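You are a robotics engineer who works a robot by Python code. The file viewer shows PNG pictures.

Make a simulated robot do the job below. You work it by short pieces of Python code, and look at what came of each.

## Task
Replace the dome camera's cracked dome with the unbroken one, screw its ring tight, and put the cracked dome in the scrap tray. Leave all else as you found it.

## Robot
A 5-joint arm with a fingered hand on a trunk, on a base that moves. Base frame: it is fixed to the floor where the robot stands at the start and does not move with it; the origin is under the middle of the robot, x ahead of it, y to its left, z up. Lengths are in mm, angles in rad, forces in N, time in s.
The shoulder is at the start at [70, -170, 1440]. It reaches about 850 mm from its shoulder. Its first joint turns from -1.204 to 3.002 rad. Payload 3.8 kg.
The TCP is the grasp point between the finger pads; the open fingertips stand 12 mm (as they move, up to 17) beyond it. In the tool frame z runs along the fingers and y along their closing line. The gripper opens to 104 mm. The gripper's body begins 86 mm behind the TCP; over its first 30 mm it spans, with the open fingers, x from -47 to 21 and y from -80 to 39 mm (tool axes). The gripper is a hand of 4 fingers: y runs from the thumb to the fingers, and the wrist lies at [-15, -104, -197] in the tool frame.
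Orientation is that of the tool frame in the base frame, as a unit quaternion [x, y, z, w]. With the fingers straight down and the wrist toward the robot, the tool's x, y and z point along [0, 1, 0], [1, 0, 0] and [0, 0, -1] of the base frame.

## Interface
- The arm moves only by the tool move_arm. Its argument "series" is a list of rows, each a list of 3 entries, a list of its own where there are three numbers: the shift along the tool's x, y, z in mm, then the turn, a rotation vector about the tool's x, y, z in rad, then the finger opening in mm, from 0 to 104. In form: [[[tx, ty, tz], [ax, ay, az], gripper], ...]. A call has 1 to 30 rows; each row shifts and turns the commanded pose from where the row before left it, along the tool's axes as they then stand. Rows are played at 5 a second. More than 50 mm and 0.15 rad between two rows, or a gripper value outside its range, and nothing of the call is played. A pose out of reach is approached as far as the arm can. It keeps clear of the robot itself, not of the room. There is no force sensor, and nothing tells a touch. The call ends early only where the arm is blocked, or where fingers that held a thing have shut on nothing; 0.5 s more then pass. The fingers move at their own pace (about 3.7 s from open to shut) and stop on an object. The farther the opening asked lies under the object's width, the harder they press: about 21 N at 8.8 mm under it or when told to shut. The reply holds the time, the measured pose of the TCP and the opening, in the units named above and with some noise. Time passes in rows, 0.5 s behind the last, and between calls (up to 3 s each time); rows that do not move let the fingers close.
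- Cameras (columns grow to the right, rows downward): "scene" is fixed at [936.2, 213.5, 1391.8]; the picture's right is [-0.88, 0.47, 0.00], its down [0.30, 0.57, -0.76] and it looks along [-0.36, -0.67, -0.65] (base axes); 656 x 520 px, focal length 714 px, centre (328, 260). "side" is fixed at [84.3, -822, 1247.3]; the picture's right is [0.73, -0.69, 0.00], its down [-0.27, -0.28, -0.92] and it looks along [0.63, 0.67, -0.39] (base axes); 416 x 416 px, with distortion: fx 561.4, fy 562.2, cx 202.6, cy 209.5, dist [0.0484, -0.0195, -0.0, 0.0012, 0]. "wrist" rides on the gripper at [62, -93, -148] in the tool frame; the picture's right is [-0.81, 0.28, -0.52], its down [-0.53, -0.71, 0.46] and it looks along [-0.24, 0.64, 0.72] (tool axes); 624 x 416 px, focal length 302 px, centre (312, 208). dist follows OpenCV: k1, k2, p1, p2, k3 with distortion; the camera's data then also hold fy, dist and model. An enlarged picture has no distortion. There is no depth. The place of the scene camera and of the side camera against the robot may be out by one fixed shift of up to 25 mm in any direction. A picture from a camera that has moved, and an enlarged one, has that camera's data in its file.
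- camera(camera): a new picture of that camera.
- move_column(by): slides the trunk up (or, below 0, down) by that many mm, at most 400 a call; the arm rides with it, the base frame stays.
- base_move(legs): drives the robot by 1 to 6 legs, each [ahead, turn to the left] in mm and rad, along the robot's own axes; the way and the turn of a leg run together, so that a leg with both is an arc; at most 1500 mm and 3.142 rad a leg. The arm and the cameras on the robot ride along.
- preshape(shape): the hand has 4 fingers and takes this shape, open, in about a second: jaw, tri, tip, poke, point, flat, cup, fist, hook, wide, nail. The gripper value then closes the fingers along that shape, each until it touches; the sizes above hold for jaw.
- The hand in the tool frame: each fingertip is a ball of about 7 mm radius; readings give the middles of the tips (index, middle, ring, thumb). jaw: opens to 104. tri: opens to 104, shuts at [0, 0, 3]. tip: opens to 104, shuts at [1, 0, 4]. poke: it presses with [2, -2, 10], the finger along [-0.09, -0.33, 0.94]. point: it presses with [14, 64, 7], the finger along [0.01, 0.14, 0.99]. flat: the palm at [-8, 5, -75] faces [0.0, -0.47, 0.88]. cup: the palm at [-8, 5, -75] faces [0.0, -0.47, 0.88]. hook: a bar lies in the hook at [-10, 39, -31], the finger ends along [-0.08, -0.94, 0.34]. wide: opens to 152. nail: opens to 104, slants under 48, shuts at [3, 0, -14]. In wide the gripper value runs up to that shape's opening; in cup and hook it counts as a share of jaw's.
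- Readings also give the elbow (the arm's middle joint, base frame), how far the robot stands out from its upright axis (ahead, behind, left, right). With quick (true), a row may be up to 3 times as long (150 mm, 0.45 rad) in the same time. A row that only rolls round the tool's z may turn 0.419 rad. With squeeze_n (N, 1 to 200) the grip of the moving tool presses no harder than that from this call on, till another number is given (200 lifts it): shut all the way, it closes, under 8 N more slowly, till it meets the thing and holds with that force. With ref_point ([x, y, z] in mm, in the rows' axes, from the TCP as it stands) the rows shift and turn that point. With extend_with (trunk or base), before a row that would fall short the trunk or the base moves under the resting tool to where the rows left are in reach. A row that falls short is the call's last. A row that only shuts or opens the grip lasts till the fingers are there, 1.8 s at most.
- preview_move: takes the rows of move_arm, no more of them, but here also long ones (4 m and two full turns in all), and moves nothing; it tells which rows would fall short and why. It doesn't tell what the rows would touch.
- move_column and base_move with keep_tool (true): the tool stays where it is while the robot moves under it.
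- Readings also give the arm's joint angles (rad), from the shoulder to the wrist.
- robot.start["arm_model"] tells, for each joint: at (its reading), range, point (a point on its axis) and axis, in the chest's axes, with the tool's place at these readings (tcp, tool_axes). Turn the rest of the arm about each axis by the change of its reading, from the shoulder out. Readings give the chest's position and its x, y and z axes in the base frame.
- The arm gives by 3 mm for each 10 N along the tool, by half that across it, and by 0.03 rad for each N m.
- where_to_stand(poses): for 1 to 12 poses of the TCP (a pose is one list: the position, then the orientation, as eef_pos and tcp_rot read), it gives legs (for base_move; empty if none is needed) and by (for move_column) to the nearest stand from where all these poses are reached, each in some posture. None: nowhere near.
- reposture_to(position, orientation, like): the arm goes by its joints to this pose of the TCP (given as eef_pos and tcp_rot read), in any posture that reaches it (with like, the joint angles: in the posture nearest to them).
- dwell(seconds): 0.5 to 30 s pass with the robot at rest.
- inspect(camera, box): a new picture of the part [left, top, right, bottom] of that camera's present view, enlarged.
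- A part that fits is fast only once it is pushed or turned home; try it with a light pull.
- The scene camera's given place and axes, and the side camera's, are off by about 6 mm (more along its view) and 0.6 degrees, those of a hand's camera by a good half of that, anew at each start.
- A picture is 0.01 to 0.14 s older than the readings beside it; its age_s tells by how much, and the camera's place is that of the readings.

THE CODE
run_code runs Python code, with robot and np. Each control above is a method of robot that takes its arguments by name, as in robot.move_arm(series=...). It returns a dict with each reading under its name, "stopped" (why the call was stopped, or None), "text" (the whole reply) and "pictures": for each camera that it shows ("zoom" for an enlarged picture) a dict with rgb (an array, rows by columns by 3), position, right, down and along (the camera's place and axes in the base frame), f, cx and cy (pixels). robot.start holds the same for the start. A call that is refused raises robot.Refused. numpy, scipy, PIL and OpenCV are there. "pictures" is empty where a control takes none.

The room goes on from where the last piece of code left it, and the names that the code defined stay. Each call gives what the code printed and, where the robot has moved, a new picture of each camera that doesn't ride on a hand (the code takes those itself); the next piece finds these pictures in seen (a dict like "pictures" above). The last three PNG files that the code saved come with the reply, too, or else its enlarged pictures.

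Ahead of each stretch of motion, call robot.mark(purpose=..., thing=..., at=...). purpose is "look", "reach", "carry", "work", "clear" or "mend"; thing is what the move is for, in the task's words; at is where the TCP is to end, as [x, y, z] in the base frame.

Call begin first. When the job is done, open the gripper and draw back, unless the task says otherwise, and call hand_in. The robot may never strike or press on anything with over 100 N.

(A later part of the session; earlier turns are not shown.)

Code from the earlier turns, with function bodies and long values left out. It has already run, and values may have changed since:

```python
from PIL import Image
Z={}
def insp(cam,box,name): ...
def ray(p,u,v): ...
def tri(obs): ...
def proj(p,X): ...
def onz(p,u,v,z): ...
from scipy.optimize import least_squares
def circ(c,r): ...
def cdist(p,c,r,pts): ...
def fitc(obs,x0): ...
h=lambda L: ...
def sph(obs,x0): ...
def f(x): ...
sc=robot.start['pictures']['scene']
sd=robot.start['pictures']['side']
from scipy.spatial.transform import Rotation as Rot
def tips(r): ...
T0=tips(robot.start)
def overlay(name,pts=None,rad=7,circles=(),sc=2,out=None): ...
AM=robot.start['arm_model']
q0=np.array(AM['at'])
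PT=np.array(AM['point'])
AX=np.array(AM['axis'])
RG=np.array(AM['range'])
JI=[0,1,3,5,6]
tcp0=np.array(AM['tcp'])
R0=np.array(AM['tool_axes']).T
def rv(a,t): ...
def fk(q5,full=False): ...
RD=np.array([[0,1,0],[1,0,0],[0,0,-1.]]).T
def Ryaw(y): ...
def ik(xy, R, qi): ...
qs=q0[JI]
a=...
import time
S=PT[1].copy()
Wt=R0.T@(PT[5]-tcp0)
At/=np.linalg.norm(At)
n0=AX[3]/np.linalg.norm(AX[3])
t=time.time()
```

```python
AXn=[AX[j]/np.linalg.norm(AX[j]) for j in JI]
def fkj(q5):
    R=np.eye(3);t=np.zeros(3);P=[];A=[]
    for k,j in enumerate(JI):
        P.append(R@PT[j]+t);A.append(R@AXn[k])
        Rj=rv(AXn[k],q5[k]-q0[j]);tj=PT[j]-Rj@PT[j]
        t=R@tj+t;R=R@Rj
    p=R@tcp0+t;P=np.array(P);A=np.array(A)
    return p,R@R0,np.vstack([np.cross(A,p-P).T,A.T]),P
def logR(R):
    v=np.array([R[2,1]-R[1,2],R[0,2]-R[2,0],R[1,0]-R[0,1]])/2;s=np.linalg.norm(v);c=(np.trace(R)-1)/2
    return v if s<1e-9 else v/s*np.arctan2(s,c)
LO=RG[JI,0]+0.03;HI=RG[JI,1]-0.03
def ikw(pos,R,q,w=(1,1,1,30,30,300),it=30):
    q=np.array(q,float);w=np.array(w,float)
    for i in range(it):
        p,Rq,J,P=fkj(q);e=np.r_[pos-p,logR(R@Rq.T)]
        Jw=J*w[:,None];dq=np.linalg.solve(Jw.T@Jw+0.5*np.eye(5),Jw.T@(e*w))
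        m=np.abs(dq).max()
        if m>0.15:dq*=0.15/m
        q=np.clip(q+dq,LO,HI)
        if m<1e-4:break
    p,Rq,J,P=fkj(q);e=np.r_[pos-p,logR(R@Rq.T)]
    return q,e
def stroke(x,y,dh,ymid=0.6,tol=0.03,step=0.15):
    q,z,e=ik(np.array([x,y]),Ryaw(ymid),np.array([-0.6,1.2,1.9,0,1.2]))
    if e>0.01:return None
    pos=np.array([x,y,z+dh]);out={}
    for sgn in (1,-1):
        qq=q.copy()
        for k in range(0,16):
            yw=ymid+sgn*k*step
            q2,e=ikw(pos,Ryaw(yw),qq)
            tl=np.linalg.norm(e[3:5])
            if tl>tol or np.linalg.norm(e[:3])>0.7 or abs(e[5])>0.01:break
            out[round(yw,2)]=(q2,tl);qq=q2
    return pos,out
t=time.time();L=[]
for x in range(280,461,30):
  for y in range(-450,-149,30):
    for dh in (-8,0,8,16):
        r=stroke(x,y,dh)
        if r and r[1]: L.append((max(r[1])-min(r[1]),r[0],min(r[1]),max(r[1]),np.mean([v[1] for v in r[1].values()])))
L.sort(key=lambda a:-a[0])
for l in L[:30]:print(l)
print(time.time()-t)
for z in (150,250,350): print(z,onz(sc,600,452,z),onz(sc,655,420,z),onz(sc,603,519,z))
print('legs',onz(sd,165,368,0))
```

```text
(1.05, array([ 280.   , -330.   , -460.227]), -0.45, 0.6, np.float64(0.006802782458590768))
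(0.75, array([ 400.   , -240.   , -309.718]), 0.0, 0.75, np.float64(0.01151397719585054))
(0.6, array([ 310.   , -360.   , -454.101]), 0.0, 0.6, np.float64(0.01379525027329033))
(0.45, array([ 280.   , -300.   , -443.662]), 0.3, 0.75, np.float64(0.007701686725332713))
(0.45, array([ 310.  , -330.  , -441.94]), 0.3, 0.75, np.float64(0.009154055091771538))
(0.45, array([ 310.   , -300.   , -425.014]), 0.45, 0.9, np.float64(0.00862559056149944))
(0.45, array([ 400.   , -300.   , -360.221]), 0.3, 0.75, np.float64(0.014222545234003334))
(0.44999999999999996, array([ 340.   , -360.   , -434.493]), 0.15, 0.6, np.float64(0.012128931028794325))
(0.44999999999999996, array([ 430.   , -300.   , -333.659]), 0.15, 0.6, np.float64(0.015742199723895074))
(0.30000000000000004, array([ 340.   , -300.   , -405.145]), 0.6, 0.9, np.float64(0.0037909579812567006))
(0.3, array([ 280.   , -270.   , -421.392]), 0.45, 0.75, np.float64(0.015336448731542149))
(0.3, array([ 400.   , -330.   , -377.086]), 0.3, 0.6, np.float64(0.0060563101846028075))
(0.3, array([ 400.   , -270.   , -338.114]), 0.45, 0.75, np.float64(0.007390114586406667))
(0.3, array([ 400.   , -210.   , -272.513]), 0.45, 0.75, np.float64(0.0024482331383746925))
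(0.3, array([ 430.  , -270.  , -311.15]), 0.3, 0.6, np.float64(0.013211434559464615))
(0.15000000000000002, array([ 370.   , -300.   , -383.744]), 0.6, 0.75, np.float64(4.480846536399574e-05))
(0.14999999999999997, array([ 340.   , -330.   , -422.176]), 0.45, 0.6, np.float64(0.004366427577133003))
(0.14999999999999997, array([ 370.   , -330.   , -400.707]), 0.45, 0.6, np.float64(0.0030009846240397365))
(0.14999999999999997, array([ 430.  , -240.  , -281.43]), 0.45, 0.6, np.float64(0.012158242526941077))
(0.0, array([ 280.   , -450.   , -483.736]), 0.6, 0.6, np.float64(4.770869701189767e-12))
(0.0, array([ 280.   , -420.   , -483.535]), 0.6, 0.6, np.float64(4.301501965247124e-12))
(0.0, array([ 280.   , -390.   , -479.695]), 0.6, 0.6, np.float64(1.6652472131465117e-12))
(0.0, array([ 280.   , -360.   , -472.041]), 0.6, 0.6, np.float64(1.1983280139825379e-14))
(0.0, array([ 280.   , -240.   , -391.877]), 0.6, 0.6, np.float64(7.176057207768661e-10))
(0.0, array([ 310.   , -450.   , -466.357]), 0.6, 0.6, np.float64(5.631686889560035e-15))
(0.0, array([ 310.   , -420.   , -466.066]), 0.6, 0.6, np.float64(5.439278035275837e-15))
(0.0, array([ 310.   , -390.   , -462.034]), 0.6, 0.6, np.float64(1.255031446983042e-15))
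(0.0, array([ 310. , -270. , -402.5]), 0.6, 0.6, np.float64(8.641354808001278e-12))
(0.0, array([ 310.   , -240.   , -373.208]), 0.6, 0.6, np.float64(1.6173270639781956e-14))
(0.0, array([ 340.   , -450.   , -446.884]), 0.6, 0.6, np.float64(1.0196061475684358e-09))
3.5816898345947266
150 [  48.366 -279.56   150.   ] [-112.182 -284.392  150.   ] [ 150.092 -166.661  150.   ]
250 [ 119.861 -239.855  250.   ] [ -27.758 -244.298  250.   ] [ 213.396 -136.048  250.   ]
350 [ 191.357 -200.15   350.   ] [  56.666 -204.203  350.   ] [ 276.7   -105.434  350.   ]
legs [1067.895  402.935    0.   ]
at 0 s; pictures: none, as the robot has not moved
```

```python
p,Rq,J,P=fkj(qs)
U,s_,Vt=np.linalg.svd(J);nv=U[:,5];print('normal (base)',nv/np.linalg.norm(nv[:3]))
r=robot.preview_move(series=[[[0,0,0.5],[0,0,0],104]]);print({k:v for k,v in r.items()})
for ax in range(6):
    for sg in (1,-1):
        for m in ((1,2,3,4,6,10,20,40) if ax<3 else (0.005,0.01,0.02,0.04,0.08,0.15)):
            d=np.zeros(6);d[ax]=sg*m
            r=robot.preview_move(series=[[list(d[:3]),list(d[3:]),104]])
            if 'would fall short' in r['text'] and 'row 1' in r['text']:
                print(ax,sg*m,r['text'].split('\n')[0][25:190]);break
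        else: print(ax,sg,'all ok')
```

```text
normal (base) [  0.607   0.021  -0.795  30.951 134.268  24.348]
{'stopped': None, 'text': 'every row is in reach\nfingertips at the last pose, as now bent (base frame): [[345.0, -468.0, 931.0], [346.0, -485.0, 930.0], [346.0, -502.0, 934.0], [228.0, -474.0, 932.0]]', 'every row is in reach': '', 'fingertips at the last pose, as now bent (base frame)': [[345.0, -468.0, 931.0], [346.0, -485.0, 930.0], [346.0, -502.0, 934.0], [228.0, -474.0, 932.0]], 'pictures': {}}
0 1 all ok
0 -1 all ok
1 6 row 1: the arm can't take that pose from this posture; short by 4.0 mm and 0.0 rad; no clear posture reaches the last pose from here; with extend_with the robot look
1 -6 row 1: the arm can't take that pose from this posture; short by 5.0 mm and 0.0 rad; no clear posture reaches the last pose from here; with extend_with the robot look
2 4 row 1: the arm can't take that pose from this posture; short by 3.0 mm and 0.0 rad; no clear posture reaches the last pose from here; with extend_with the robot look
2 -4 row 1: the arm can't take that pose from this posture; short by 3.0 mm and 0.0 rad; no clear posture reaches the last pose from here; with extend_with the robot look
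3 0.08 row 1: the arm can't take that pose from this posture; short by 1.0 mm and 0.07 rad; no clear posture reaches the last pose from here; with extend_with the robot loo
3 -0.08 row 1: the arm can't take that pose from this posture; short by 1.0 mm and 0.07 rad; no clear posture reaches the last pose from here; with extend_with the robot loo
4 0.15 row 1: the arm can't take that pose from this posture; short by 1.0 mm and 0.105 rad; no clear posture reaches the last pose from here; it does with the base -300.0 
4 -0.15 row 1: the arm can't take that pose from this posture; short by 2.0 mm and 0.052 rad; no clear posture reaches the last pose from here; with extend_with the robot lo
5 1 all ok
5 -0.15 row 1: the arm can't take that pose from this posture; short by 2.0 mm and 0.052 rad; no clear posture reaches the last pose from here; with extend_with the robot lo
at 0 s; pictures: scene, side
```

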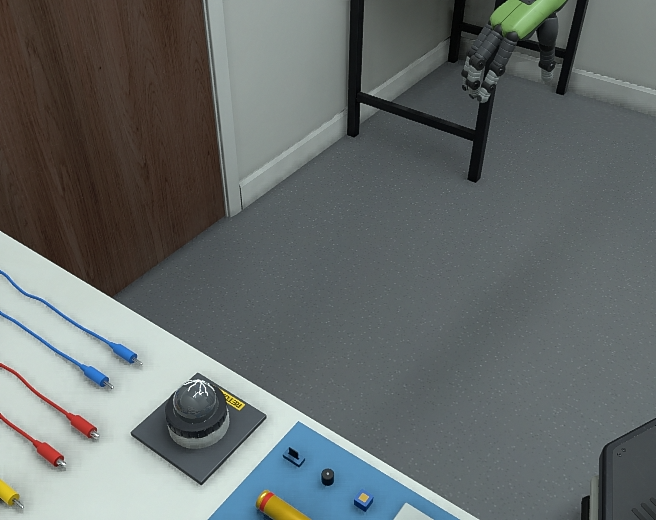

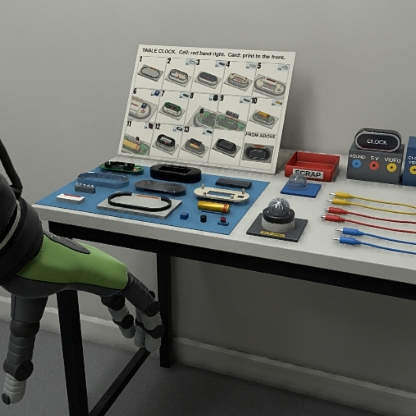

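```python
CP=np.array([[0,-36.5,3],[6,35.5,3],[-11,35.5,4.]]);Ct=np.array([-1.2,0,3.3])
def ikc(pos,R,q,w=(1,1,1,45,45,300),it=25,c=None):
    c=Ct if c is None else c
    q=np.array(q,float);w=np.array(w,float)
    for i in range(it+1):
        p,Rq,J,P=fkj(q);o=Rq@c;J=J.copy();J[:3]+=np.cross(J[3:].T,o).T
        e=np.r_[pos-p-o,logR(R@Rq.T)]
        if i==it:break
        Jw=J*w[:,None];dq=np.linalg.solve(Jw.T@Jw+0.2*np.eye(5),Jw.T@(e*w))
        m=np.abs(dq).max()
        if m<2e-5:break
        if m>0.15:dq*=0.15/m
        q=np.clip(q+dq,LO,HI)
    return q,e
def serr(q,e,w=np.array((1,1,1,45,45,0))): return np.linalg.norm(e*w)
def scan(x,y,z,lean,qi,ymid,tol=1.0,step=0.15):
    G=rv(np.array([0,1.,0]),lean);pos=np.array([x,y,z]);out={}
    for sgn in (1,-1):
        qq=qi.copy()
        for k in range(0,16):
            yw=ymid+sgn*k*step
            q2,e=ikc(pos,Ryaw(yw)@G,qq,it=12)
            er=serr(q2,e)
            if er>tol or abs(e[5])>0.02 or (k>0 and np.abs(q2-qq).max()>0.5):break
            out[round(yw,2)]=(q2,er);qq=q2
    return out
t=time.time();L=[]
for lean in (-0.15,0,0.15):
 for x in range(220,461,30):
  for y in range(-520,-189,30):
   for ymid in (-0.2,0.4):
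    q,z,e=ik(np.array([x,y]),Ryaw(ymid)@rv(np.array([0,1.,0]),lean),np.array([-0.6,1.2,1.9,0,1.2]))
    if e>0.01:continue
    for dh in (-1,1):
        o=scan(x,y,z-3.3+dh,lean,q,ymid,tol=1.3)
        if o:L.append((round(max(o)-min(o),2),lean,x,y,round(z-3.3+dh,1),min(o),max(o),round(np.mean([v[1] for v in o.values()]),2)))
L.sort(key=lambda a:-a[0])
for l in L[:40]:print(l)
print(time.time()-t)
```

```text
(2.25, -0.15, 280, -430, np.float64(-504.8), -1.85, 0.4, np.float64(0.76))
(2.1, 0, 280, -430, np.float64(-515.7), -2.15, -0.05, np.float64(0.58))
(2.1, 0, 280, -430, np.float64(-513.7), -2.15, -0.05, np.float64(0.51))
(1.95, -0.15, 280, -460, np.float64(-524.4), -1.85, 0.1, np.float64(0.31))
(1.8, -0.15, 280, -460, np.float64(-522.4), -1.7, 0.1, np.float64(0.18))
(1.8, 0, 280, -460, np.float64(-520.5), -1.85, -0.05, np.float64(0.59))
(1.65, -0.15, 250, -490, np.float64(-567.6), -1.7, -0.05, np.float64(0.82))
(1.65, 0, 280, -460, np.float64(-518.5), -1.7, -0.05, np.float64(0.57))
(1.65, 0.15, 310, -430, np.float64(-488.8), -1.7, -0.05, np.float64(0.61))
(1.5, -0.15, 280, -430, np.float64(-506.8), -1.1, 0.4, np.float64(0.66))
(1.5, 0.15, 310, -430, np.float64(-490.8), -1.7, -0.2, np.float64(0.6))
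(1.35, 0, 250, -490, np.float64(-549.2), -1.55, -0.2, np.float64(0.65))
(1.35, 0, 280, -310, np.float64(-451.7), -0.5, 0.85, np.float64(0.62))
(1.2, 0, 250, -490, np.float64(-547.2), -1.4, -0.2, np.float64(0.65))
(1.2, 0, 280, -340, np.float64(-467.5), -0.5, 0.7, np.float64(0.55))
(1.2, 0.15, 280, -280, np.float64(-435.9), -0.5, 0.7, np.float64(0.62))
(1.2, 0.15, 310, -400, np.float64(-482.4), -1.25, -0.05, np.float64(0.58))
(1.2, 0.15, 310, -400, np.float64(-480.4), -1.25, -0.05, np.float64(0.44))
(1.05, -0.15, 250, -520, np.float64(-559.4), -1.1, -0.05, np.float64(0.46))
(1.05, -0.15, 250, -520, np.float64(-557.4), -1.1, -0.05, np.float64(0.47))
(1.05, -0.15, 280, -400, np.float64(-497.5), -0.5, 0.55, np.float64(0.67))
(1.05, -0.15, 280, -340, np.float64(-468.7), -0.2, 0.85, np.float64(0.29))
(1.05, 0, 280, -370, np.float64(-484.4), -0.65, 0.4, np.float64(0.59))
(1.05, 0, 280, -370, np.float64(-482.4), -0.65, 0.4, np.float64(0.76))
(1.05, 0, 280, -340, np.float64(-469.5), -0.5, 0.55, np.float64(0.31))
(1.05, 0, 280, -340, np.float64(-469.6), -0.5, 0.55, np.float64(0.3))
(1.05, 0, 280, -310, np.float64(-453.7), -0.35, 0.7, np.float64(0.71))
(1.05, 0.15, 250, -250, np.float64(-430.1), -0.2, 0.85, np.float64(0.35))
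(1.05, 0.15, 280, -310, np.float64(-454.2), -0.5, 0.55, np.float64(0.78))
(1.05, 0.15, 280, -280, np.float64(-437.9), -0.5, 0.55, np.float64(0.86))
(1.05, 0.15, 310, -370, np.float64(-469.1), -0.95, 0.1, np.float64(0.53))
(1.05, 0.15, 310, -370, np.float64(-467.1), -0.95, 0.1, np.float64(0.42))
(0.9, -0.15, 280, -400, np.float64(-499.5), -0.5, 0.4, np.float64(0.54))
(0.9, -0.15, 280, -370, np.float64(-487.8), -0.35, 0.55, np.float64(0.47))
(0.9, -0.15, 280, -370, np.float64(-485.8), -0.35, 0.55, np.float64(0.4))
(0.9, -0.15, 280, -340, np.float64(-470.7), -0.2, 0.7, np.float64(0.4))
(0.9, -0.15, 430, -310, np.float64(-341.0), 0.1, 1.0, np.float64(0.53))
(0.9, 0, 250, -280, np.float64(-451.2), -0.05, 0.85, np.float64(0.42))
(0.9, 0, 250, -280, np.float64(-449.2), -0.05, 0.85, np.float64(0.24))
(0.9, 0, 280, -400, np.float64(-504.8), -0.8, 0.1, np.float64(0.53))
10.732600688934326
at 0 s; pictures: none, as the robot has not moved
```

```python
t=time.time();L=[]
for lean in (0,):
 for x in range(256,305,6):
  for y in range(-490,-399,10):
    q,z,e=ik(np.array([x,y]),Ryaw(-0.2),np.array([-0.6,1.2,1.9,0,1.2]))
    if e>0.01:continue
    for dh in (-3,-1.5,0,1.5,3):
        o=scan(x,y,z-3.3+dh,lean,q,-0.2,tol=0.8)
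        if o:L.append((round(max(o)-min(o),2),lean,x,y,round(z-3.3+dh,1),min(o),max(o),round(np.mean([v[1] for v in o.values()]),2),o))
L.sort(key=lambda a:(-a[0],a[7]))
for l in L[:20]:print(l[:8])
o=L[0][8]
for k in sorted(o):
    P=fkj(o[k][0])[3];print(k,o[k][0],round(o[k][1],2),'elbow',P[2].round(),'wrist',P[3].round())
```

```text
(2.1, 0, 286, -430, np.float64(-504.8), -2.0, 0.1, np.float64(0.34))
(1.95, 0, 280, -440, np.float64(-515.3), -2.0, -0.05, np.float64(0.23))
(1.95, 0, 280, -440, np.float64(-513.8), -2.0, -0.05, np.float64(0.23))
(1.95, 0, 280, -440, np.float64(-516.8), -2.0, -0.05, np.float64(0.25))
(1.95, 0, 286, -440, np.float64(-508.7), -2.0, -0.05, np.float64(0.28))
(1.95, 0, 286, -440, np.float64(-510.2), -2.0, -0.05, np.float64(0.3))
(1.95, 0, 286, -440, np.float64(-507.2), -1.85, 0.1, np.float64(0.31))
(1.95, 0, 286, -440, np.float64(-511.7), -2.0, -0.05, np.float64(0.34))
(1.95, 0, 274, -440, np.float64(-520.5), -2.0, -0.05, np.float64(0.45))
(1.95, 0, 274, -440, np.float64(-522.0), -2.0, -0.05, np.float64(0.48))
(1.8, 0, 274, -450, np.float64(-521.8), -1.85, -0.05, np.float64(0.22))
(1.8, 0, 274, -450, np.float64(-523.3), -1.85, -0.05, np.float64(0.23))
(1.8, 0, 280, -450, np.float64(-518.4), -1.85, -0.05, np.float64(0.26))
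(1.8, 0, 280, -440, np.float64(-518.3), -2.0, -0.2, np.float64(0.27))
(1.8, 0, 280, -450, np.float64(-516.9), -1.85, -0.05, np.float64(0.3))
(1.8, 0, 280, -440, np.float64(-519.8), -2.0, -0.2, np.float64(0.33))
(1.8, 0, 286, -440, np.float64(-513.2), -2.0, -0.2, np.float64(0.34))
(1.8, 0, 280, -450, np.float64(-515.4), -1.85, -0.05, np.float64(0.36))
(1.8, 0, 268, -450, np.float64(-528.3), -1.85, -0.05, np.float64(0.46))
(1.8, 0, 268, -450, np.float64(-529.8), -1.85, -0.05, np.float64(0.48))
-2.0 [-0.229  0.584  1.855 -1.918  2.051] 0.2 elbow [  34. -357. -282.] wrist [ 317. -328. -305.]
-1.85 [-0.286  0.61   1.9   -1.832  1.961] 0.36 elbow [  20. -364. -275.] wrist [ 301. -327. -303.]
-1.7 [-0.343  0.64   1.939 -1.738  1.877] 0.65 elbow [   6. -372. -266.] wrist [ 286. -328. -303.]
-1.55 [-0.4    0.672  1.97  -1.638  1.799] 0.71 elbow [  -6. -381. -256.] wrist [ 270. -329. -303.]
-1.4 [-0.459  0.709  1.995 -1.53   1.727] 0.59 elbow [ -18. -390. -244.] wrist [ 255. -332. -303.]
-1.25 [-0.519  0.752  2.012 -1.416  1.662] 0.34 elbow [ -27. -401. -230.] wrist [ 240. -337. -303.]
-1.1 [-0.58   0.801  2.022 -1.293  1.606] 0.04 elbow [ -35. -413. -214.] wrist [ 226. -343. -304.]
-0.95 [-0.642  0.857  2.024 -1.163  1.558] 0.23 elbow [ -39. -426. -196.] wrist [ 213. -352. -305.]
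-0.8 [-0.703  0.921  2.017 -1.026  1.519] 0.38 elbow [ -40. -440. -176.] wrist [ 202. -363. -305.]
-0.65 [-0.761  0.99   2.001 -0.885  1.484] 0.36 elbow [ -37. -453. -155.] wrist [ 193. -377. -305.]
-0.5 [-0.813  1.061  1.976 -0.743  1.446] 0.17 elbow [ -30. -466. -135.] wrist [ 187. -392. -305.]
-0.35 [-0.857  1.127  1.945 -0.604  1.4  ] 0.11 elbow [ -21. -476. -118.] wrist [ 184. -407. -304.]
-0.2 [-0.892  1.184  1.908 -0.465  1.342] 0.3 elbow [ -11. -484. -103.] wrist [ 182. -423. -304.]
-0.05 [-0.919  1.23   1.865 -0.325  1.27 ] 0.18 elbow [  -2. -489.  -92.] wrist [ 182. -439. -304.]
0.1 [-0.935  1.259  1.817 -0.184  1.178] 0.53 elbow [   4. -492.  -85.] wrist [ 181. -454. -305.]
at 0 s; pictures: none, as the robot has not moved
```

```python
SH=np.array([3,-13,-6.])
ringC=np.array([846.4,-225.2,835.3])+SH
spareC=np.array([1039,-118.4,823])+SH
trayC=np.array([1158,-72,819])+SH
nrm=np.array([0.898,0.44,0]);lft=np.array([-0.44,0.898,0])
parkC=ringC+nrm*110+lft*10;parkC[2]=807
rng=np.random.default_rng(0)
def allsol(xy,n=40):
    out=[]
    for i in range(n):
        qi=rng.uniform(LO,HI);yw=rng.uniform(-2,1.5)
        q,e=ikc(np.r_[xy,0],Ryaw(yw),qi,w=(1,1,0,100,100,10),it=60)
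        p,R=fk(q)
        out.append((round(np.linalg.norm(e[:2]),1),round(np.linalg.norm(e[3:5]),3),round(np.arctan2(R[1,1],R[0,1]),2),round(p[2]),q.round(2),fkj(q)[3][2].round()))
    return out
for th in (0.55,0.7,0.85):
    Rb=rv(np.array([0,0,1.]),th);b=ringC-Rb@np.array([281,-440,0]);b[2]=0
    print('theta',th,'base',b,'edge dist',(588+SH@nrm)-b@nrm)
    for n,c in (('park',parkC),('spare',spareC),('tray',trayC)):
        l=Rb.T@(c-b);o=allsol(l[:2]);good=[a for a in o if a[0]<1 and a[1]<0.02]
        print(' ',n,l[:2].round())
        if good:
            good.sort(key=lambda a:a[3])
            for g in good[::max(1,len(good)//6)]:print('    ',*g)
        else: print('    none',*min(o,key=lambda a:a[0]+100*a[1]))
```

```text
theta 0.55 base [379.858  -9.964   0.   ] edge dist 248.24561225680003
  park [ 391. -440.]
     0.0 0.0 -1.32 -462 [-0.11  0.64  1.85 -1.61  1.44] [  69. -373. -273.]
     0.0 0.0 -1.43 -443 [-0.07  0.65  1.88 -1.74  1.5 ] [  81. -373. -272.]
     0.0 0.0 0.46 -415 [-0.93  1.74  1.69  0.15  1.37] [ 134. -504.   11.]
     0.0 0.0 1.46 -362 [-1.07  2.07  1.36  0.96  0.78] [ 226. -467.   52.]
  spare [ 501. -450.]
     0.0 0.0 -1.0 -473 [ 0.17  0.54  1.5  -1.31  1.  ] [ 149. -344. -282.]
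     0.0 0.0 -1.21 -368 [ 0.3   0.6   1.7  -1.73  1.11] [ 181. -361. -259.]
     0.0 0.0 0.01 -344 [-0.92  2.1   1.67 -0.09  2.09] [ 224. -463.   80.]
     0.0 0.0 0.11 -336 [-0.89  2.07  1.64  0.    1.99] [ 216. -466.   80.]
     0.0 0.0 0.35 -315 [-0.84  2.06  1.56  0.25  1.79] [ 208. -469.   83.]
     0.0 0.0 0.88 -242 [-0.79  2.13  1.32  0.83  1.45] [ 219. -456.  107.]
  tray [ 627. -472.]
     0.0 0.0 -0.68 -531 [ 0.89  0.41  0.12 -0.45  0.43] [ 331. -304. -173.]
     0.0 0.0 -0.87 -391 [ 0.65  0.48  1.08 -1.25  0.66] [ 275. -327. -222.]
     0.0 0.0 -0.21 -285 [-1.1   2.46  1.22  0.15  2.64] [ 318. -384.   94.]
     0.0 0.0 0.05 -185 [-0.89  2.41  1.15  0.47  2.37] [ 285. -396.  136.]
     0.0 0.0 -0.33 98 [ 1.82  0.5   0.64 -1.79 -0.2 ] [ 351. -333.  101.]
theta 0.7 base [351.024 -82.695   0.   ] edge dist 306.1404678281409
  park [ 390. -457.]
     0.0 0.0 -0.83 -599 [-0.17  0.55  1.39 -0.83  1.04] [  51. -348. -290.]
     0.0 0.0 -1.3 -489 [-0.13  0.64  1.75 -1.49  1.43] [  65. -373. -273.]
     0.0 0.0 0.69 -404 [-0.95  1.79  1.56  0.42  1.23] [ 148. -501.   19.]
     0.0 0.0 0.85 -394 [-0.97  1.84  1.5   0.56  1.14] [ 162. -496.   27.]
  spare [ 497. -482.]
     0.0 0.0 -0.83 -607 [ 0.26  0.47  0.87 -0.69  0.81] [ 177. -322. -285.]
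     0.0 0.0 -1.36 -369 [ 0.33  0.64  1.6  -1.74  1.2 ] [ 187. -371. -248.]
     0.0 0.0 -0.06 -351 [-0.94  2.06  1.59 -0.06  2.11] [ 216. -469.   70.]
     0.0 0.0 0.46 -302 [-0.84  2.03  1.41  0.46  1.67] [ 201. -474.   78.]
     0.0 0.0 0.65 -275 [-0.82  2.06  1.32  0.67  1.55] [ 206. -469.   87.]
     0.0 0.0 0.96 43 [-0.56  2.35  0.71  1.63  1.67] [ 223. -410.  187.]
     0.0 0.0 0.46 174 [-0.6   2.5   0.25  1.78  2.18] [ 248. -372.  208.]
     0.0 0.0 0.33 190 [-0.66  2.53  0.09  1.83  2.28] [ 264. -365.  200.]
  tray [ 618. -524.]
     0.0 0.0 0.07 -138 [-0.88  2.36  0.92  0.71  2.31] [ 276. -407.  131.]
     0.0 0.0 -0.91 -113 [ 1.14  0.62  1.15 -1.75  0.42] [ 333. -366.  -89.]
     0.0 0.0 -0.78 -42 [ 1.33  0.61  1.05 -1.79  0.23] [ 347. -364.  -38.]
     0.0 0.0 -0.22 79 [ 2.    0.59  0.23 -1.56 -0.4 ] [ 314. -357.  146.]
theta 0.85 base [ 333.381 -158.917    0.   ] edge dist 355.52111299357045
  park [ 386. -473.]
     0.0 0.0 -0.87 -606 [-0.15  0.56  1.33 -0.81  1.07] [  56. -351. -288.]
     0.0 0.0 -0.96 -577 [-0.17  0.6   1.46 -0.96  1.17] [  50. -360. -281.]
     0.0 0.0 -1.18 -532 [-0.16  0.64  1.61 -1.25  1.35] [  55. -371. -274.]
     0.0 0.0 -1.64 -467 [-0.02  0.64  1.71 -1.74  1.64] [  95. -373. -272.]
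     0.0 0.0 1.39 -359 [-1.08  2.02  1.26  1.03  0.79] [ 214. -475.   44.]
  spare [ 488. -514.]
     0.0 0.0 -0.34 -381 [-1.07  2.1   1.55 -0.21  2.38] [ 234. -463.   56.]
     0.0 0.0 -0.26 -372 [-1.03  2.06  1.55 -0.16  2.29] [ 223. -468.   58.]
     0.0 0.0 -1.54 -359 [ 0.38  0.68  1.51 -1.8   1.31] [ 197. -382. -234.]
     0.0 0.0 0.94 -202 [-0.81  2.11  1.03  1.15  1.37] [ 217. -460.   99.]
     0.0 0.0 0.15 192 [ 2.33  0.64  0.23 -1.94 -0.76] [ 247. -373.  208.]
  tray [ 602. -573.]
     0.0 0.0 -1.02 -433 [ 0.78  0.58  0.6  -0.95  0.7 ] [ 291. -354. -181.]
     0.0 0.0 -0.23 -238 [-1.06  2.3   0.95  0.44  2.5 ] [ 283. -422.   85.]
     0.0 0.0 -0.88 -58 [ 1.32  0.68  0.97 -1.71  0.26] [ 332. -384.  -36.]
     0.0 0.0 -0.05 -2 [-0.96  2.41  0.3   1.23  2.45] [ 294. -395.  122.]
     0.0 0.0 -0.59 27 [ 1.66  0.66  0.68 -1.68 -0.09] [ 333. -379.   53.]
at 0 s; pictures: none, as the robot has not moved
```

```python
insp('scene',[540,400,656,520],'s5')
insp('side',[30,200,416,416],'d11')
for c,yw in ((ringC,0.455),(spareC,0.455),(trayC,0.455)):
    print(robot.where_to_stand(poses=[list(c)+list(Rot.from_matrix(Ryaw(yw)).as_quat())])['text'])
```

```text
s5 (520, 656, 3) {'position': array([ 936.2,  213.5, 1391.8]), 'right': array([-0.884,  0.468,  0.   ]), 'down': array([ 0.304,  0.574, -0.76 ]), 'along': array([-0.356, -0.672, -0.65 ]), 'f': 3095.5, 'cx': -765.3, 'cy': -606.7, 'age_s': 0.035}
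d11 (416, 416, 3) {'position': array([  84.3, -822. , 1247.3]), 'right': array([ 0.726, -0.688,  0.   ]), 'down': array([-0.267, -0.281, -0.922]), 'along': array([ 0.634,  0.669, -0.388]), 'f': 608.5, 'cx': 186.4, 'cy': 185.6, 'age_s': 0.055}
legs: [[0.0, -0.785], [318.2, 0.0], [0.0, 0.785]]
by: -400.0
legs: [[0.0, -0.197], [382.4, 0.0], [0.0, 0.721]]
by: -300.0
legs: [[0.0, -0.244], [618.5, 0.0], [0.0, 0.506]]
by: -100.0
at 0 s; pictures: scene, side, s5.png, d11.png
```

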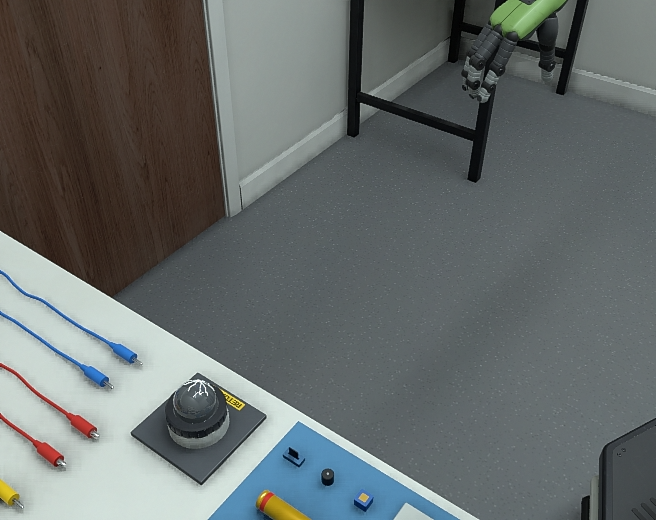

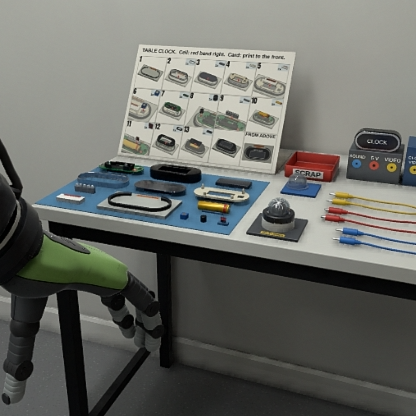

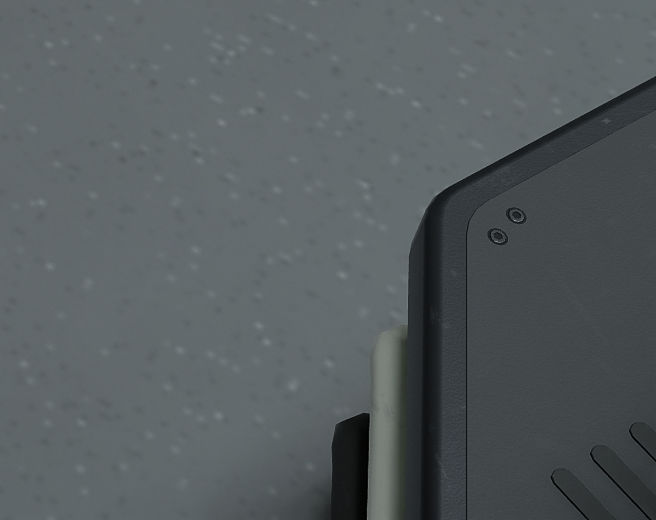

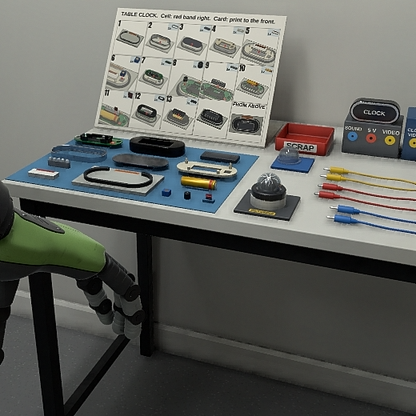

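```python
def onplane(p,u,v,n,c):
    o,d=ray(p,u,v);return o+d*(c-o@n)/(d@n)
X=onplane(Z['d7'],386,77,lft,-496.6);print('board top',X,X@nrm)
X=onplane(Z['d11'],45,330,lft,-108);print('front leg',X,X@nrm)
th=0.75;Rb=rv(np.array([0,0,1.]),th);b=ringC-Rb@np.array([280,-441,0]);print(b)
def drive(legs,s=(0,0,0)):
    x,y,t=s
    for a,w in legs:
        c=a*np.sinc(w/2/np.pi);x+=c*np.cos(t+w/2);y+=c*np.sin(t+w/2);t+=w
    return np.array([x,y,t])
mk=lambda v:[[70*v[0],-v[0]],[v[1],0],[70*(th+v[0]),th+v[0]]]
s=least_squares(lambda v:drive(mk(v))[:2]-b[:2],[0.5,250]);legs=mk(s.x);print(legs,drive(legs))
def rows_from(poses,p,R,g):
    rows=[]
    for i,(p2,R2) in enumerate(poses):
        gg=g[i] if hasattr(g,'__len__') else g
        rows.append([[float(v) for v in R.T@(p2-p)],[float(v) for v in Rot.from_matrix(R.T@R2).as_rotvec()],float(gg)]);p,R=p2,R2
    return rows
for C in ([280,-441,-514],[286,-435,-507],[274,-450,-522],[280,-441,-510],[280,-441,-519]):
    C=np.array(C,float);q1,e=ikc(C,Ryaw(-0.2),qs)
    poses=[fk(qs+(q1-qs)*k/4) for k in range(1,5)]+[(C-Ryaw(y)@Ct,Ryaw(y)) for y in list(np.arange(-0.35,-2.01,-0.15))+list(np.arange(-1.85,0.11,0.15))]
    print(C,len(poses),robot.preview_move(series=rows_from(poses,tcp0,R0,104))['text'].split('\n')[0])
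```

```text
board top [1213.681   41.67  1070.161] 1108.2203570041347
front leg [613.523 180.345 449.953] 630.2956539167186
[ 343.924 -106.384  829.3  ]
[[np.float64(30.91008803441681), np.float64(-0.4415726862059544)], [np.float64(261.4579216251428), 0], [np.float64(83.4100880344168), np.float64(1.1915726862059544)]] [ 343.924 -106.384    0.75 ]
[ 280. -441. -514.] 30 would fall short: row 30 (row 30: the arm can't take that pose from this posture; short by 2.0 mm and 0.052 rad; no clear posture reaches the last pose from here; with extend_with the robot looks for a place from which the rows are in reach)
[ 286. -435. -507.] 30 every row is in reach
[ 274. -450. -522.] 30 would fall short: row 16, 29, 30 (row 16: the arm can't take that pose from this posture; short by 3.0 mm and 0.105 rad; no clear posture reaches the last pose from here; it does with the tool turned by [0.209, -0.157, 0.0] rad about the base axes; with extend_with the robot looks for a place from which the rows are in reach)
[ 280. -441. -510.] 30 would fall short: row 16, 28 (row 16: the arm can't take that pose from this posture; short by 2.0 mm and 0.052 rad; another posture of the arm reaches the last pose; with extend_with the robot looks for a place from which the rows are in reach)
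[ 280. -441. -519.] 30 would fall short: row 29, 30 (row 29: the arm can't take that pose from this posture; short by 2.0 mm and 0.052 rad; no clear posture reaches the last pose from here; it does with the tool turned by [0.209, -0.157, 0.0] rad about the base axes; with extend_with the robot looks for a place from which the rows are in reach)
at 0 s; pictures: scene, side
```

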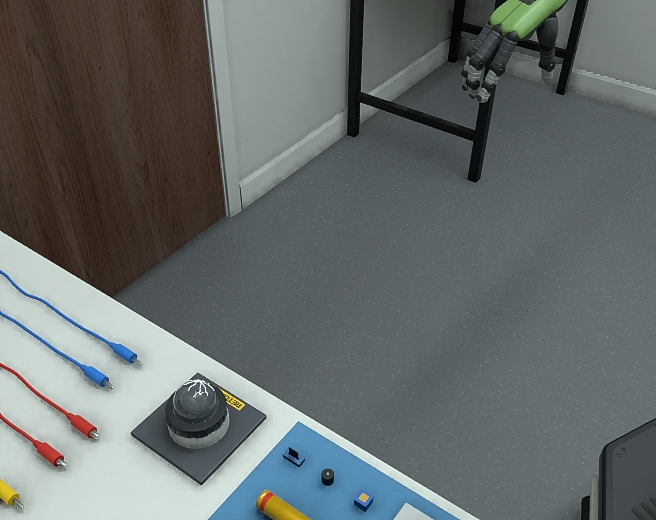

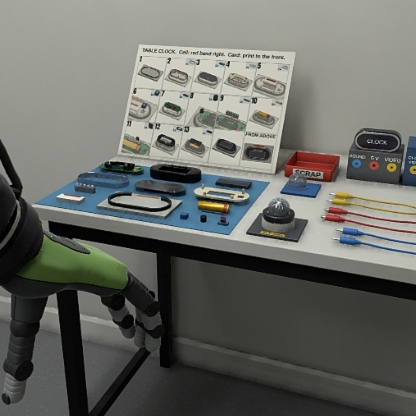

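```python
b=ringC-Rb@np.array([283,-439,0])
s=least_squares(lambda v:drive(mk(v))[:2]-b[:2],[0.5,250]);legs=[[float(a),float(c)] for a,c in mk(s.x)]
at=b+Rb@np.array([287.3,-473.8,0]);at[2]=933
robot.mark(purpose='reach',thing="the dome camera's ring",at=[float(v) for v in at])
r=robot.base_move(legs=legs);print(r['text']);LOG=[robot.start,r]
def wpic(name):
    r=robot.camera(camera='wrist');p=r['pictures']['wrist'];Z[name]=p;Image.fromarray(p['rgb']).save(name+'.png');return r
r=wpic('w2');print(r['text']);print(proj(Z['w2'],ringC))
```

```text
time: 6.4
eef_pos: [883.5, -258.2, 935.7]
tcp_rot: [0.395, 0.919, 0.0, -0.001]
grip_width: 103.6
shape: jaw
fingertips: [[6.1, 58.6, 2.9], [-10.6, 59.4, 4.7], [-27.9, 58.9, -1.3], [-0.2, -58.6, 2.0]]
joint angles: [-0.925, 1.279, 0.0, 1.698, 0.0, -0.127, 1.279]
elbow: [695.7, -462.2, 1358.4]
trunk travel left (down, up): [-893.0, 47.0]
robot x, y, heading: [351.0, -110.5, 0.753]
stands out: [364.0, 272.0, 309.0, 568.0]
chest position: [348.9, -112.0, 1440.4]
chest axes: [[0.7268, 0.6868, 0.0001], [-0.6868, 0.7268, 0.0003], [0.0002, -0.0003, 1.0]]
taken
[202.539 295.408]
at 6 s; pictures: scene, side, w2.png
```

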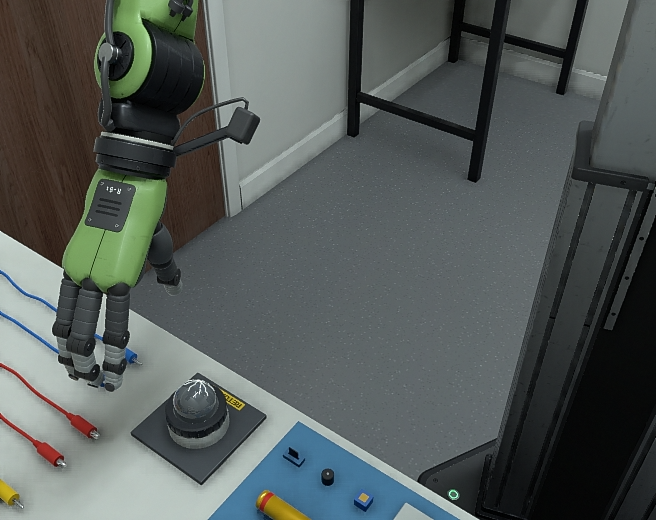

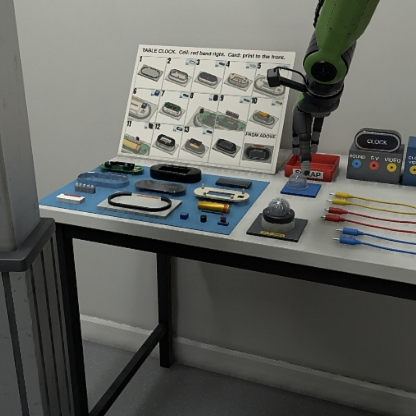

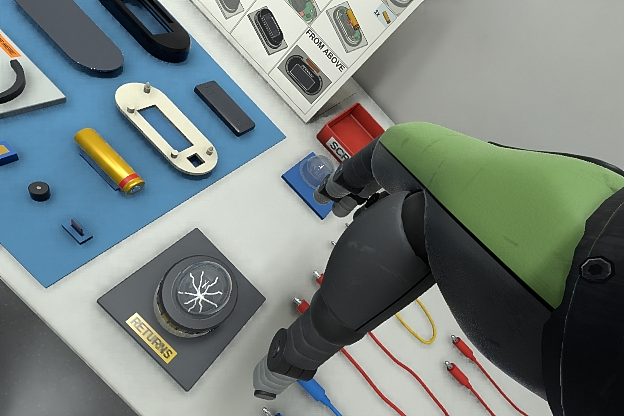

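```python
def insp(cam,box,name,save=True):
    r=robot.inspect(camera=cam,box=[int(round(v)) for v in box])
    p=r['pictures']['zoom']; Z[name]=p
    if save: Image.fromarray(p['rgb']).save(name+'.png')
    return p
print(r.keys())
r1=LOG[-1];T1=tips(r1);print(T1)
insp('scene',[45,270,200,400],'s6',0);insp('side',[280,135,335,190],'d12',0);insp('wrist',[85,220,280,400],'w3',0)
overlay('s6',T1-SH);overlay('d12',T1-SH)
overlay('w3',circles=[(np.r_[ringC[:2],840.2-6],29.3),(np.r_[ringC[:2],812.5-6],29.4)])
print({k:v for k,v in Z['w3'].items() if k!='rgb'});print({k:v for k,v in Z['w2'].items() if k!='rgb'})
```

```text
dict_keys(['stopped', 'text', 'taken', 'pictures'])
[[ 921.816 -213.447  932.765]
 [ 933.885 -225.012  930.934]
 [ 945.438 -237.914  936.902]
 [ 841.115 -298.668  933.746]]
{'position': array([ 772.7, -276.1, 1081.9]), 'right': array([ 0.757, -0.4  ,  0.517]), 'down': array([-0.153, -0.877, -0.455]), 'along': array([ 0.635,  0.265, -0.725]), 'f': 698.7, 'cx': 611.3, 'cy': -27.7, 'age_s': 0.032}
{'position': array([ 772.7, -276.1, 1081.9]), 'right': array([ 0.757, -0.4  ,  0.517]), 'down': array([-0.153, -0.877, -0.455]), 'along': array([ 0.635,  0.265, -0.725]), 'f': 302.3, 'cx': 312.0, 'cy': 208.0, 'age_s': 0.032}
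at 6 s; pictures: s6o.png, d12o.png, w3o.png
```

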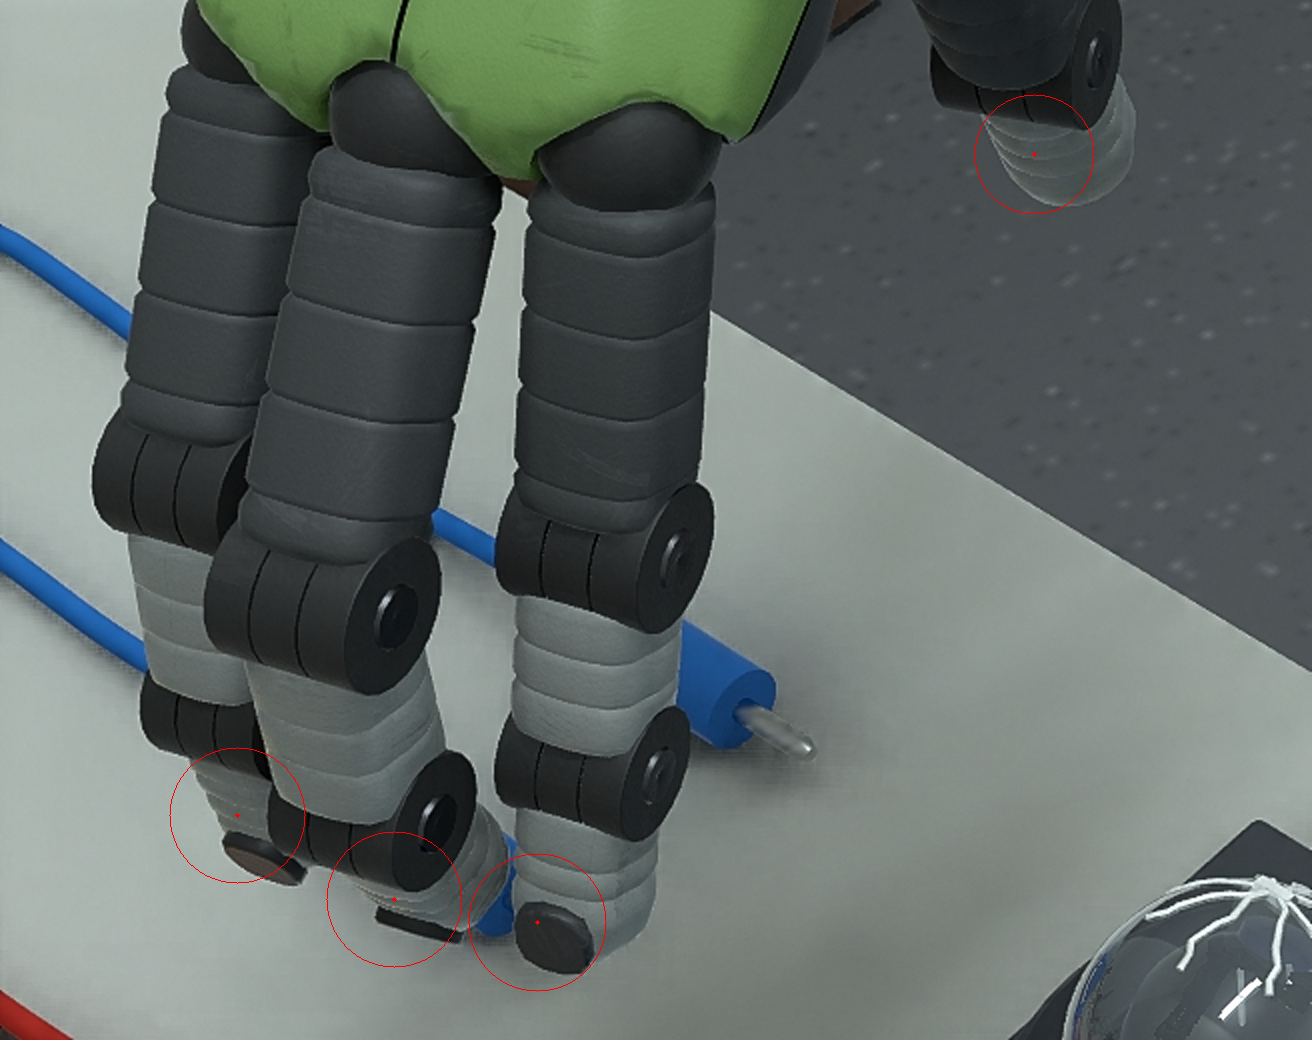

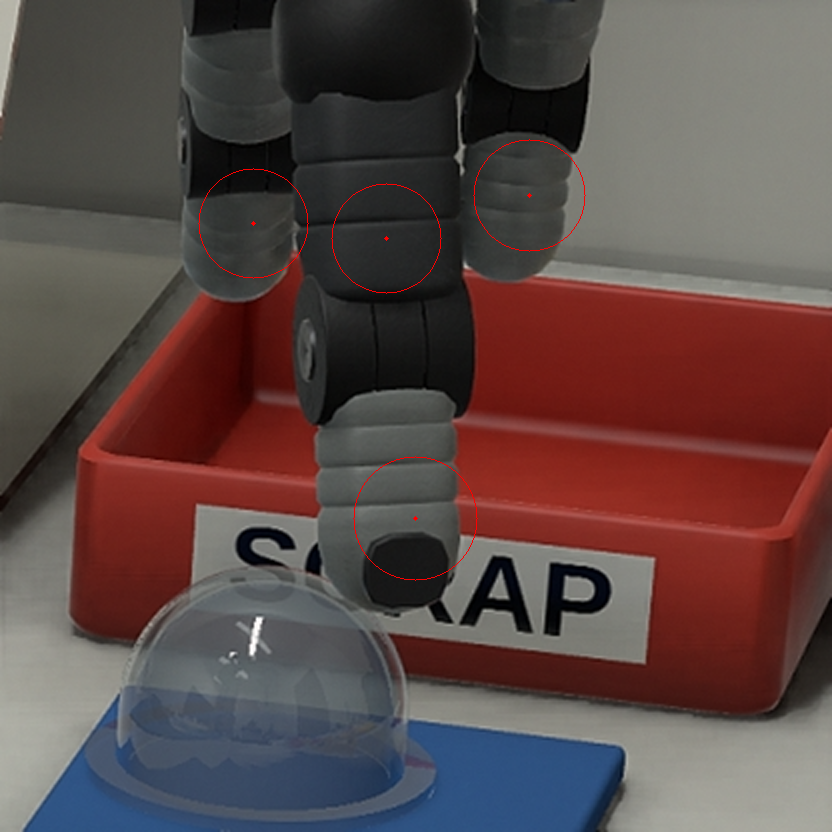

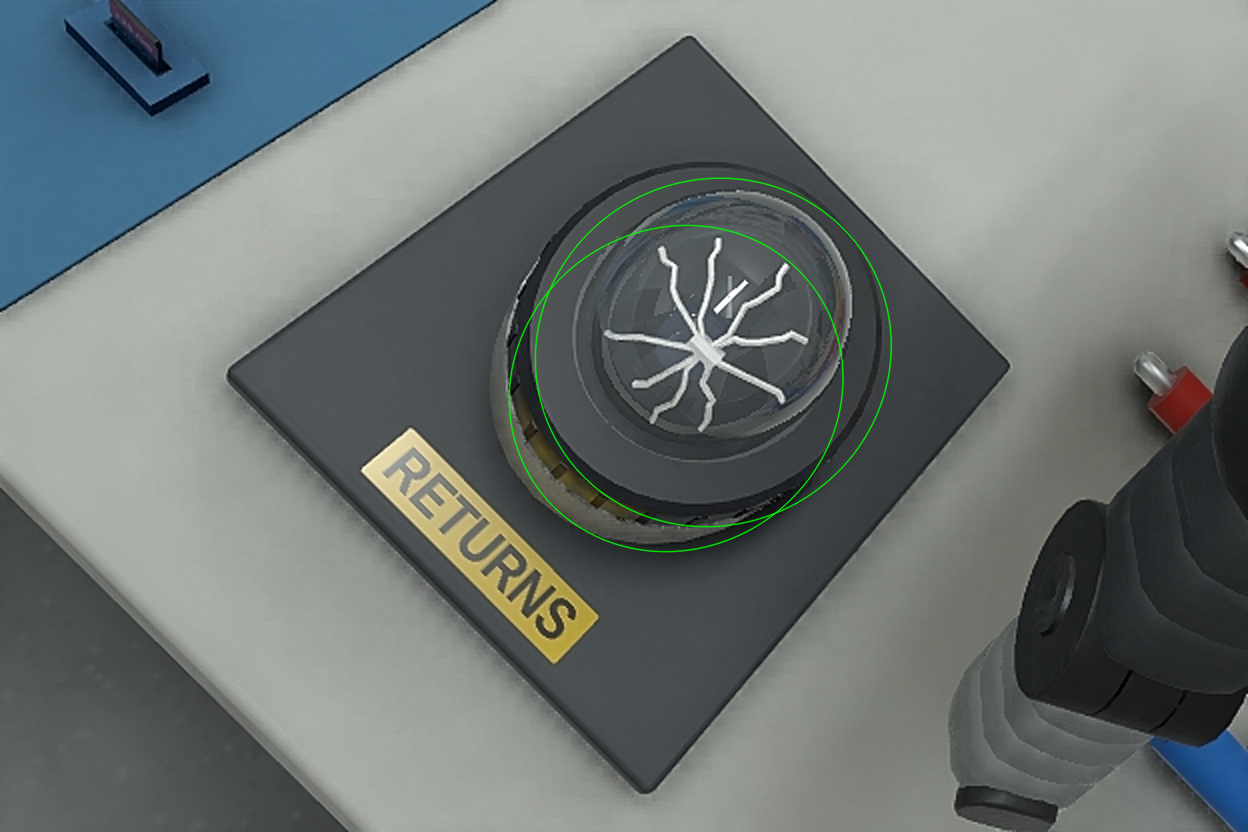

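```python
def up(n,sc=2):
    im=Image.fromarray(Z[n]['rgb']); im.resize((im.width*sc,im.height*sc),Image.LANCZOS).save(n+'x.png')
insp('wrist',[255,95,405,225],'w4',0);insp('wrist',[215,335,320,410],'w5',0);insp('wrist',[265,145,375,222],'w6',0)
up('w4');overlay('w5',T1-np.array([0,0,2.3]));overlay('w6',T1-np.array([0,0,2.3]))
```

```text
at 6 s; pictures: w4x.png, w5o.png, w6o.png
```

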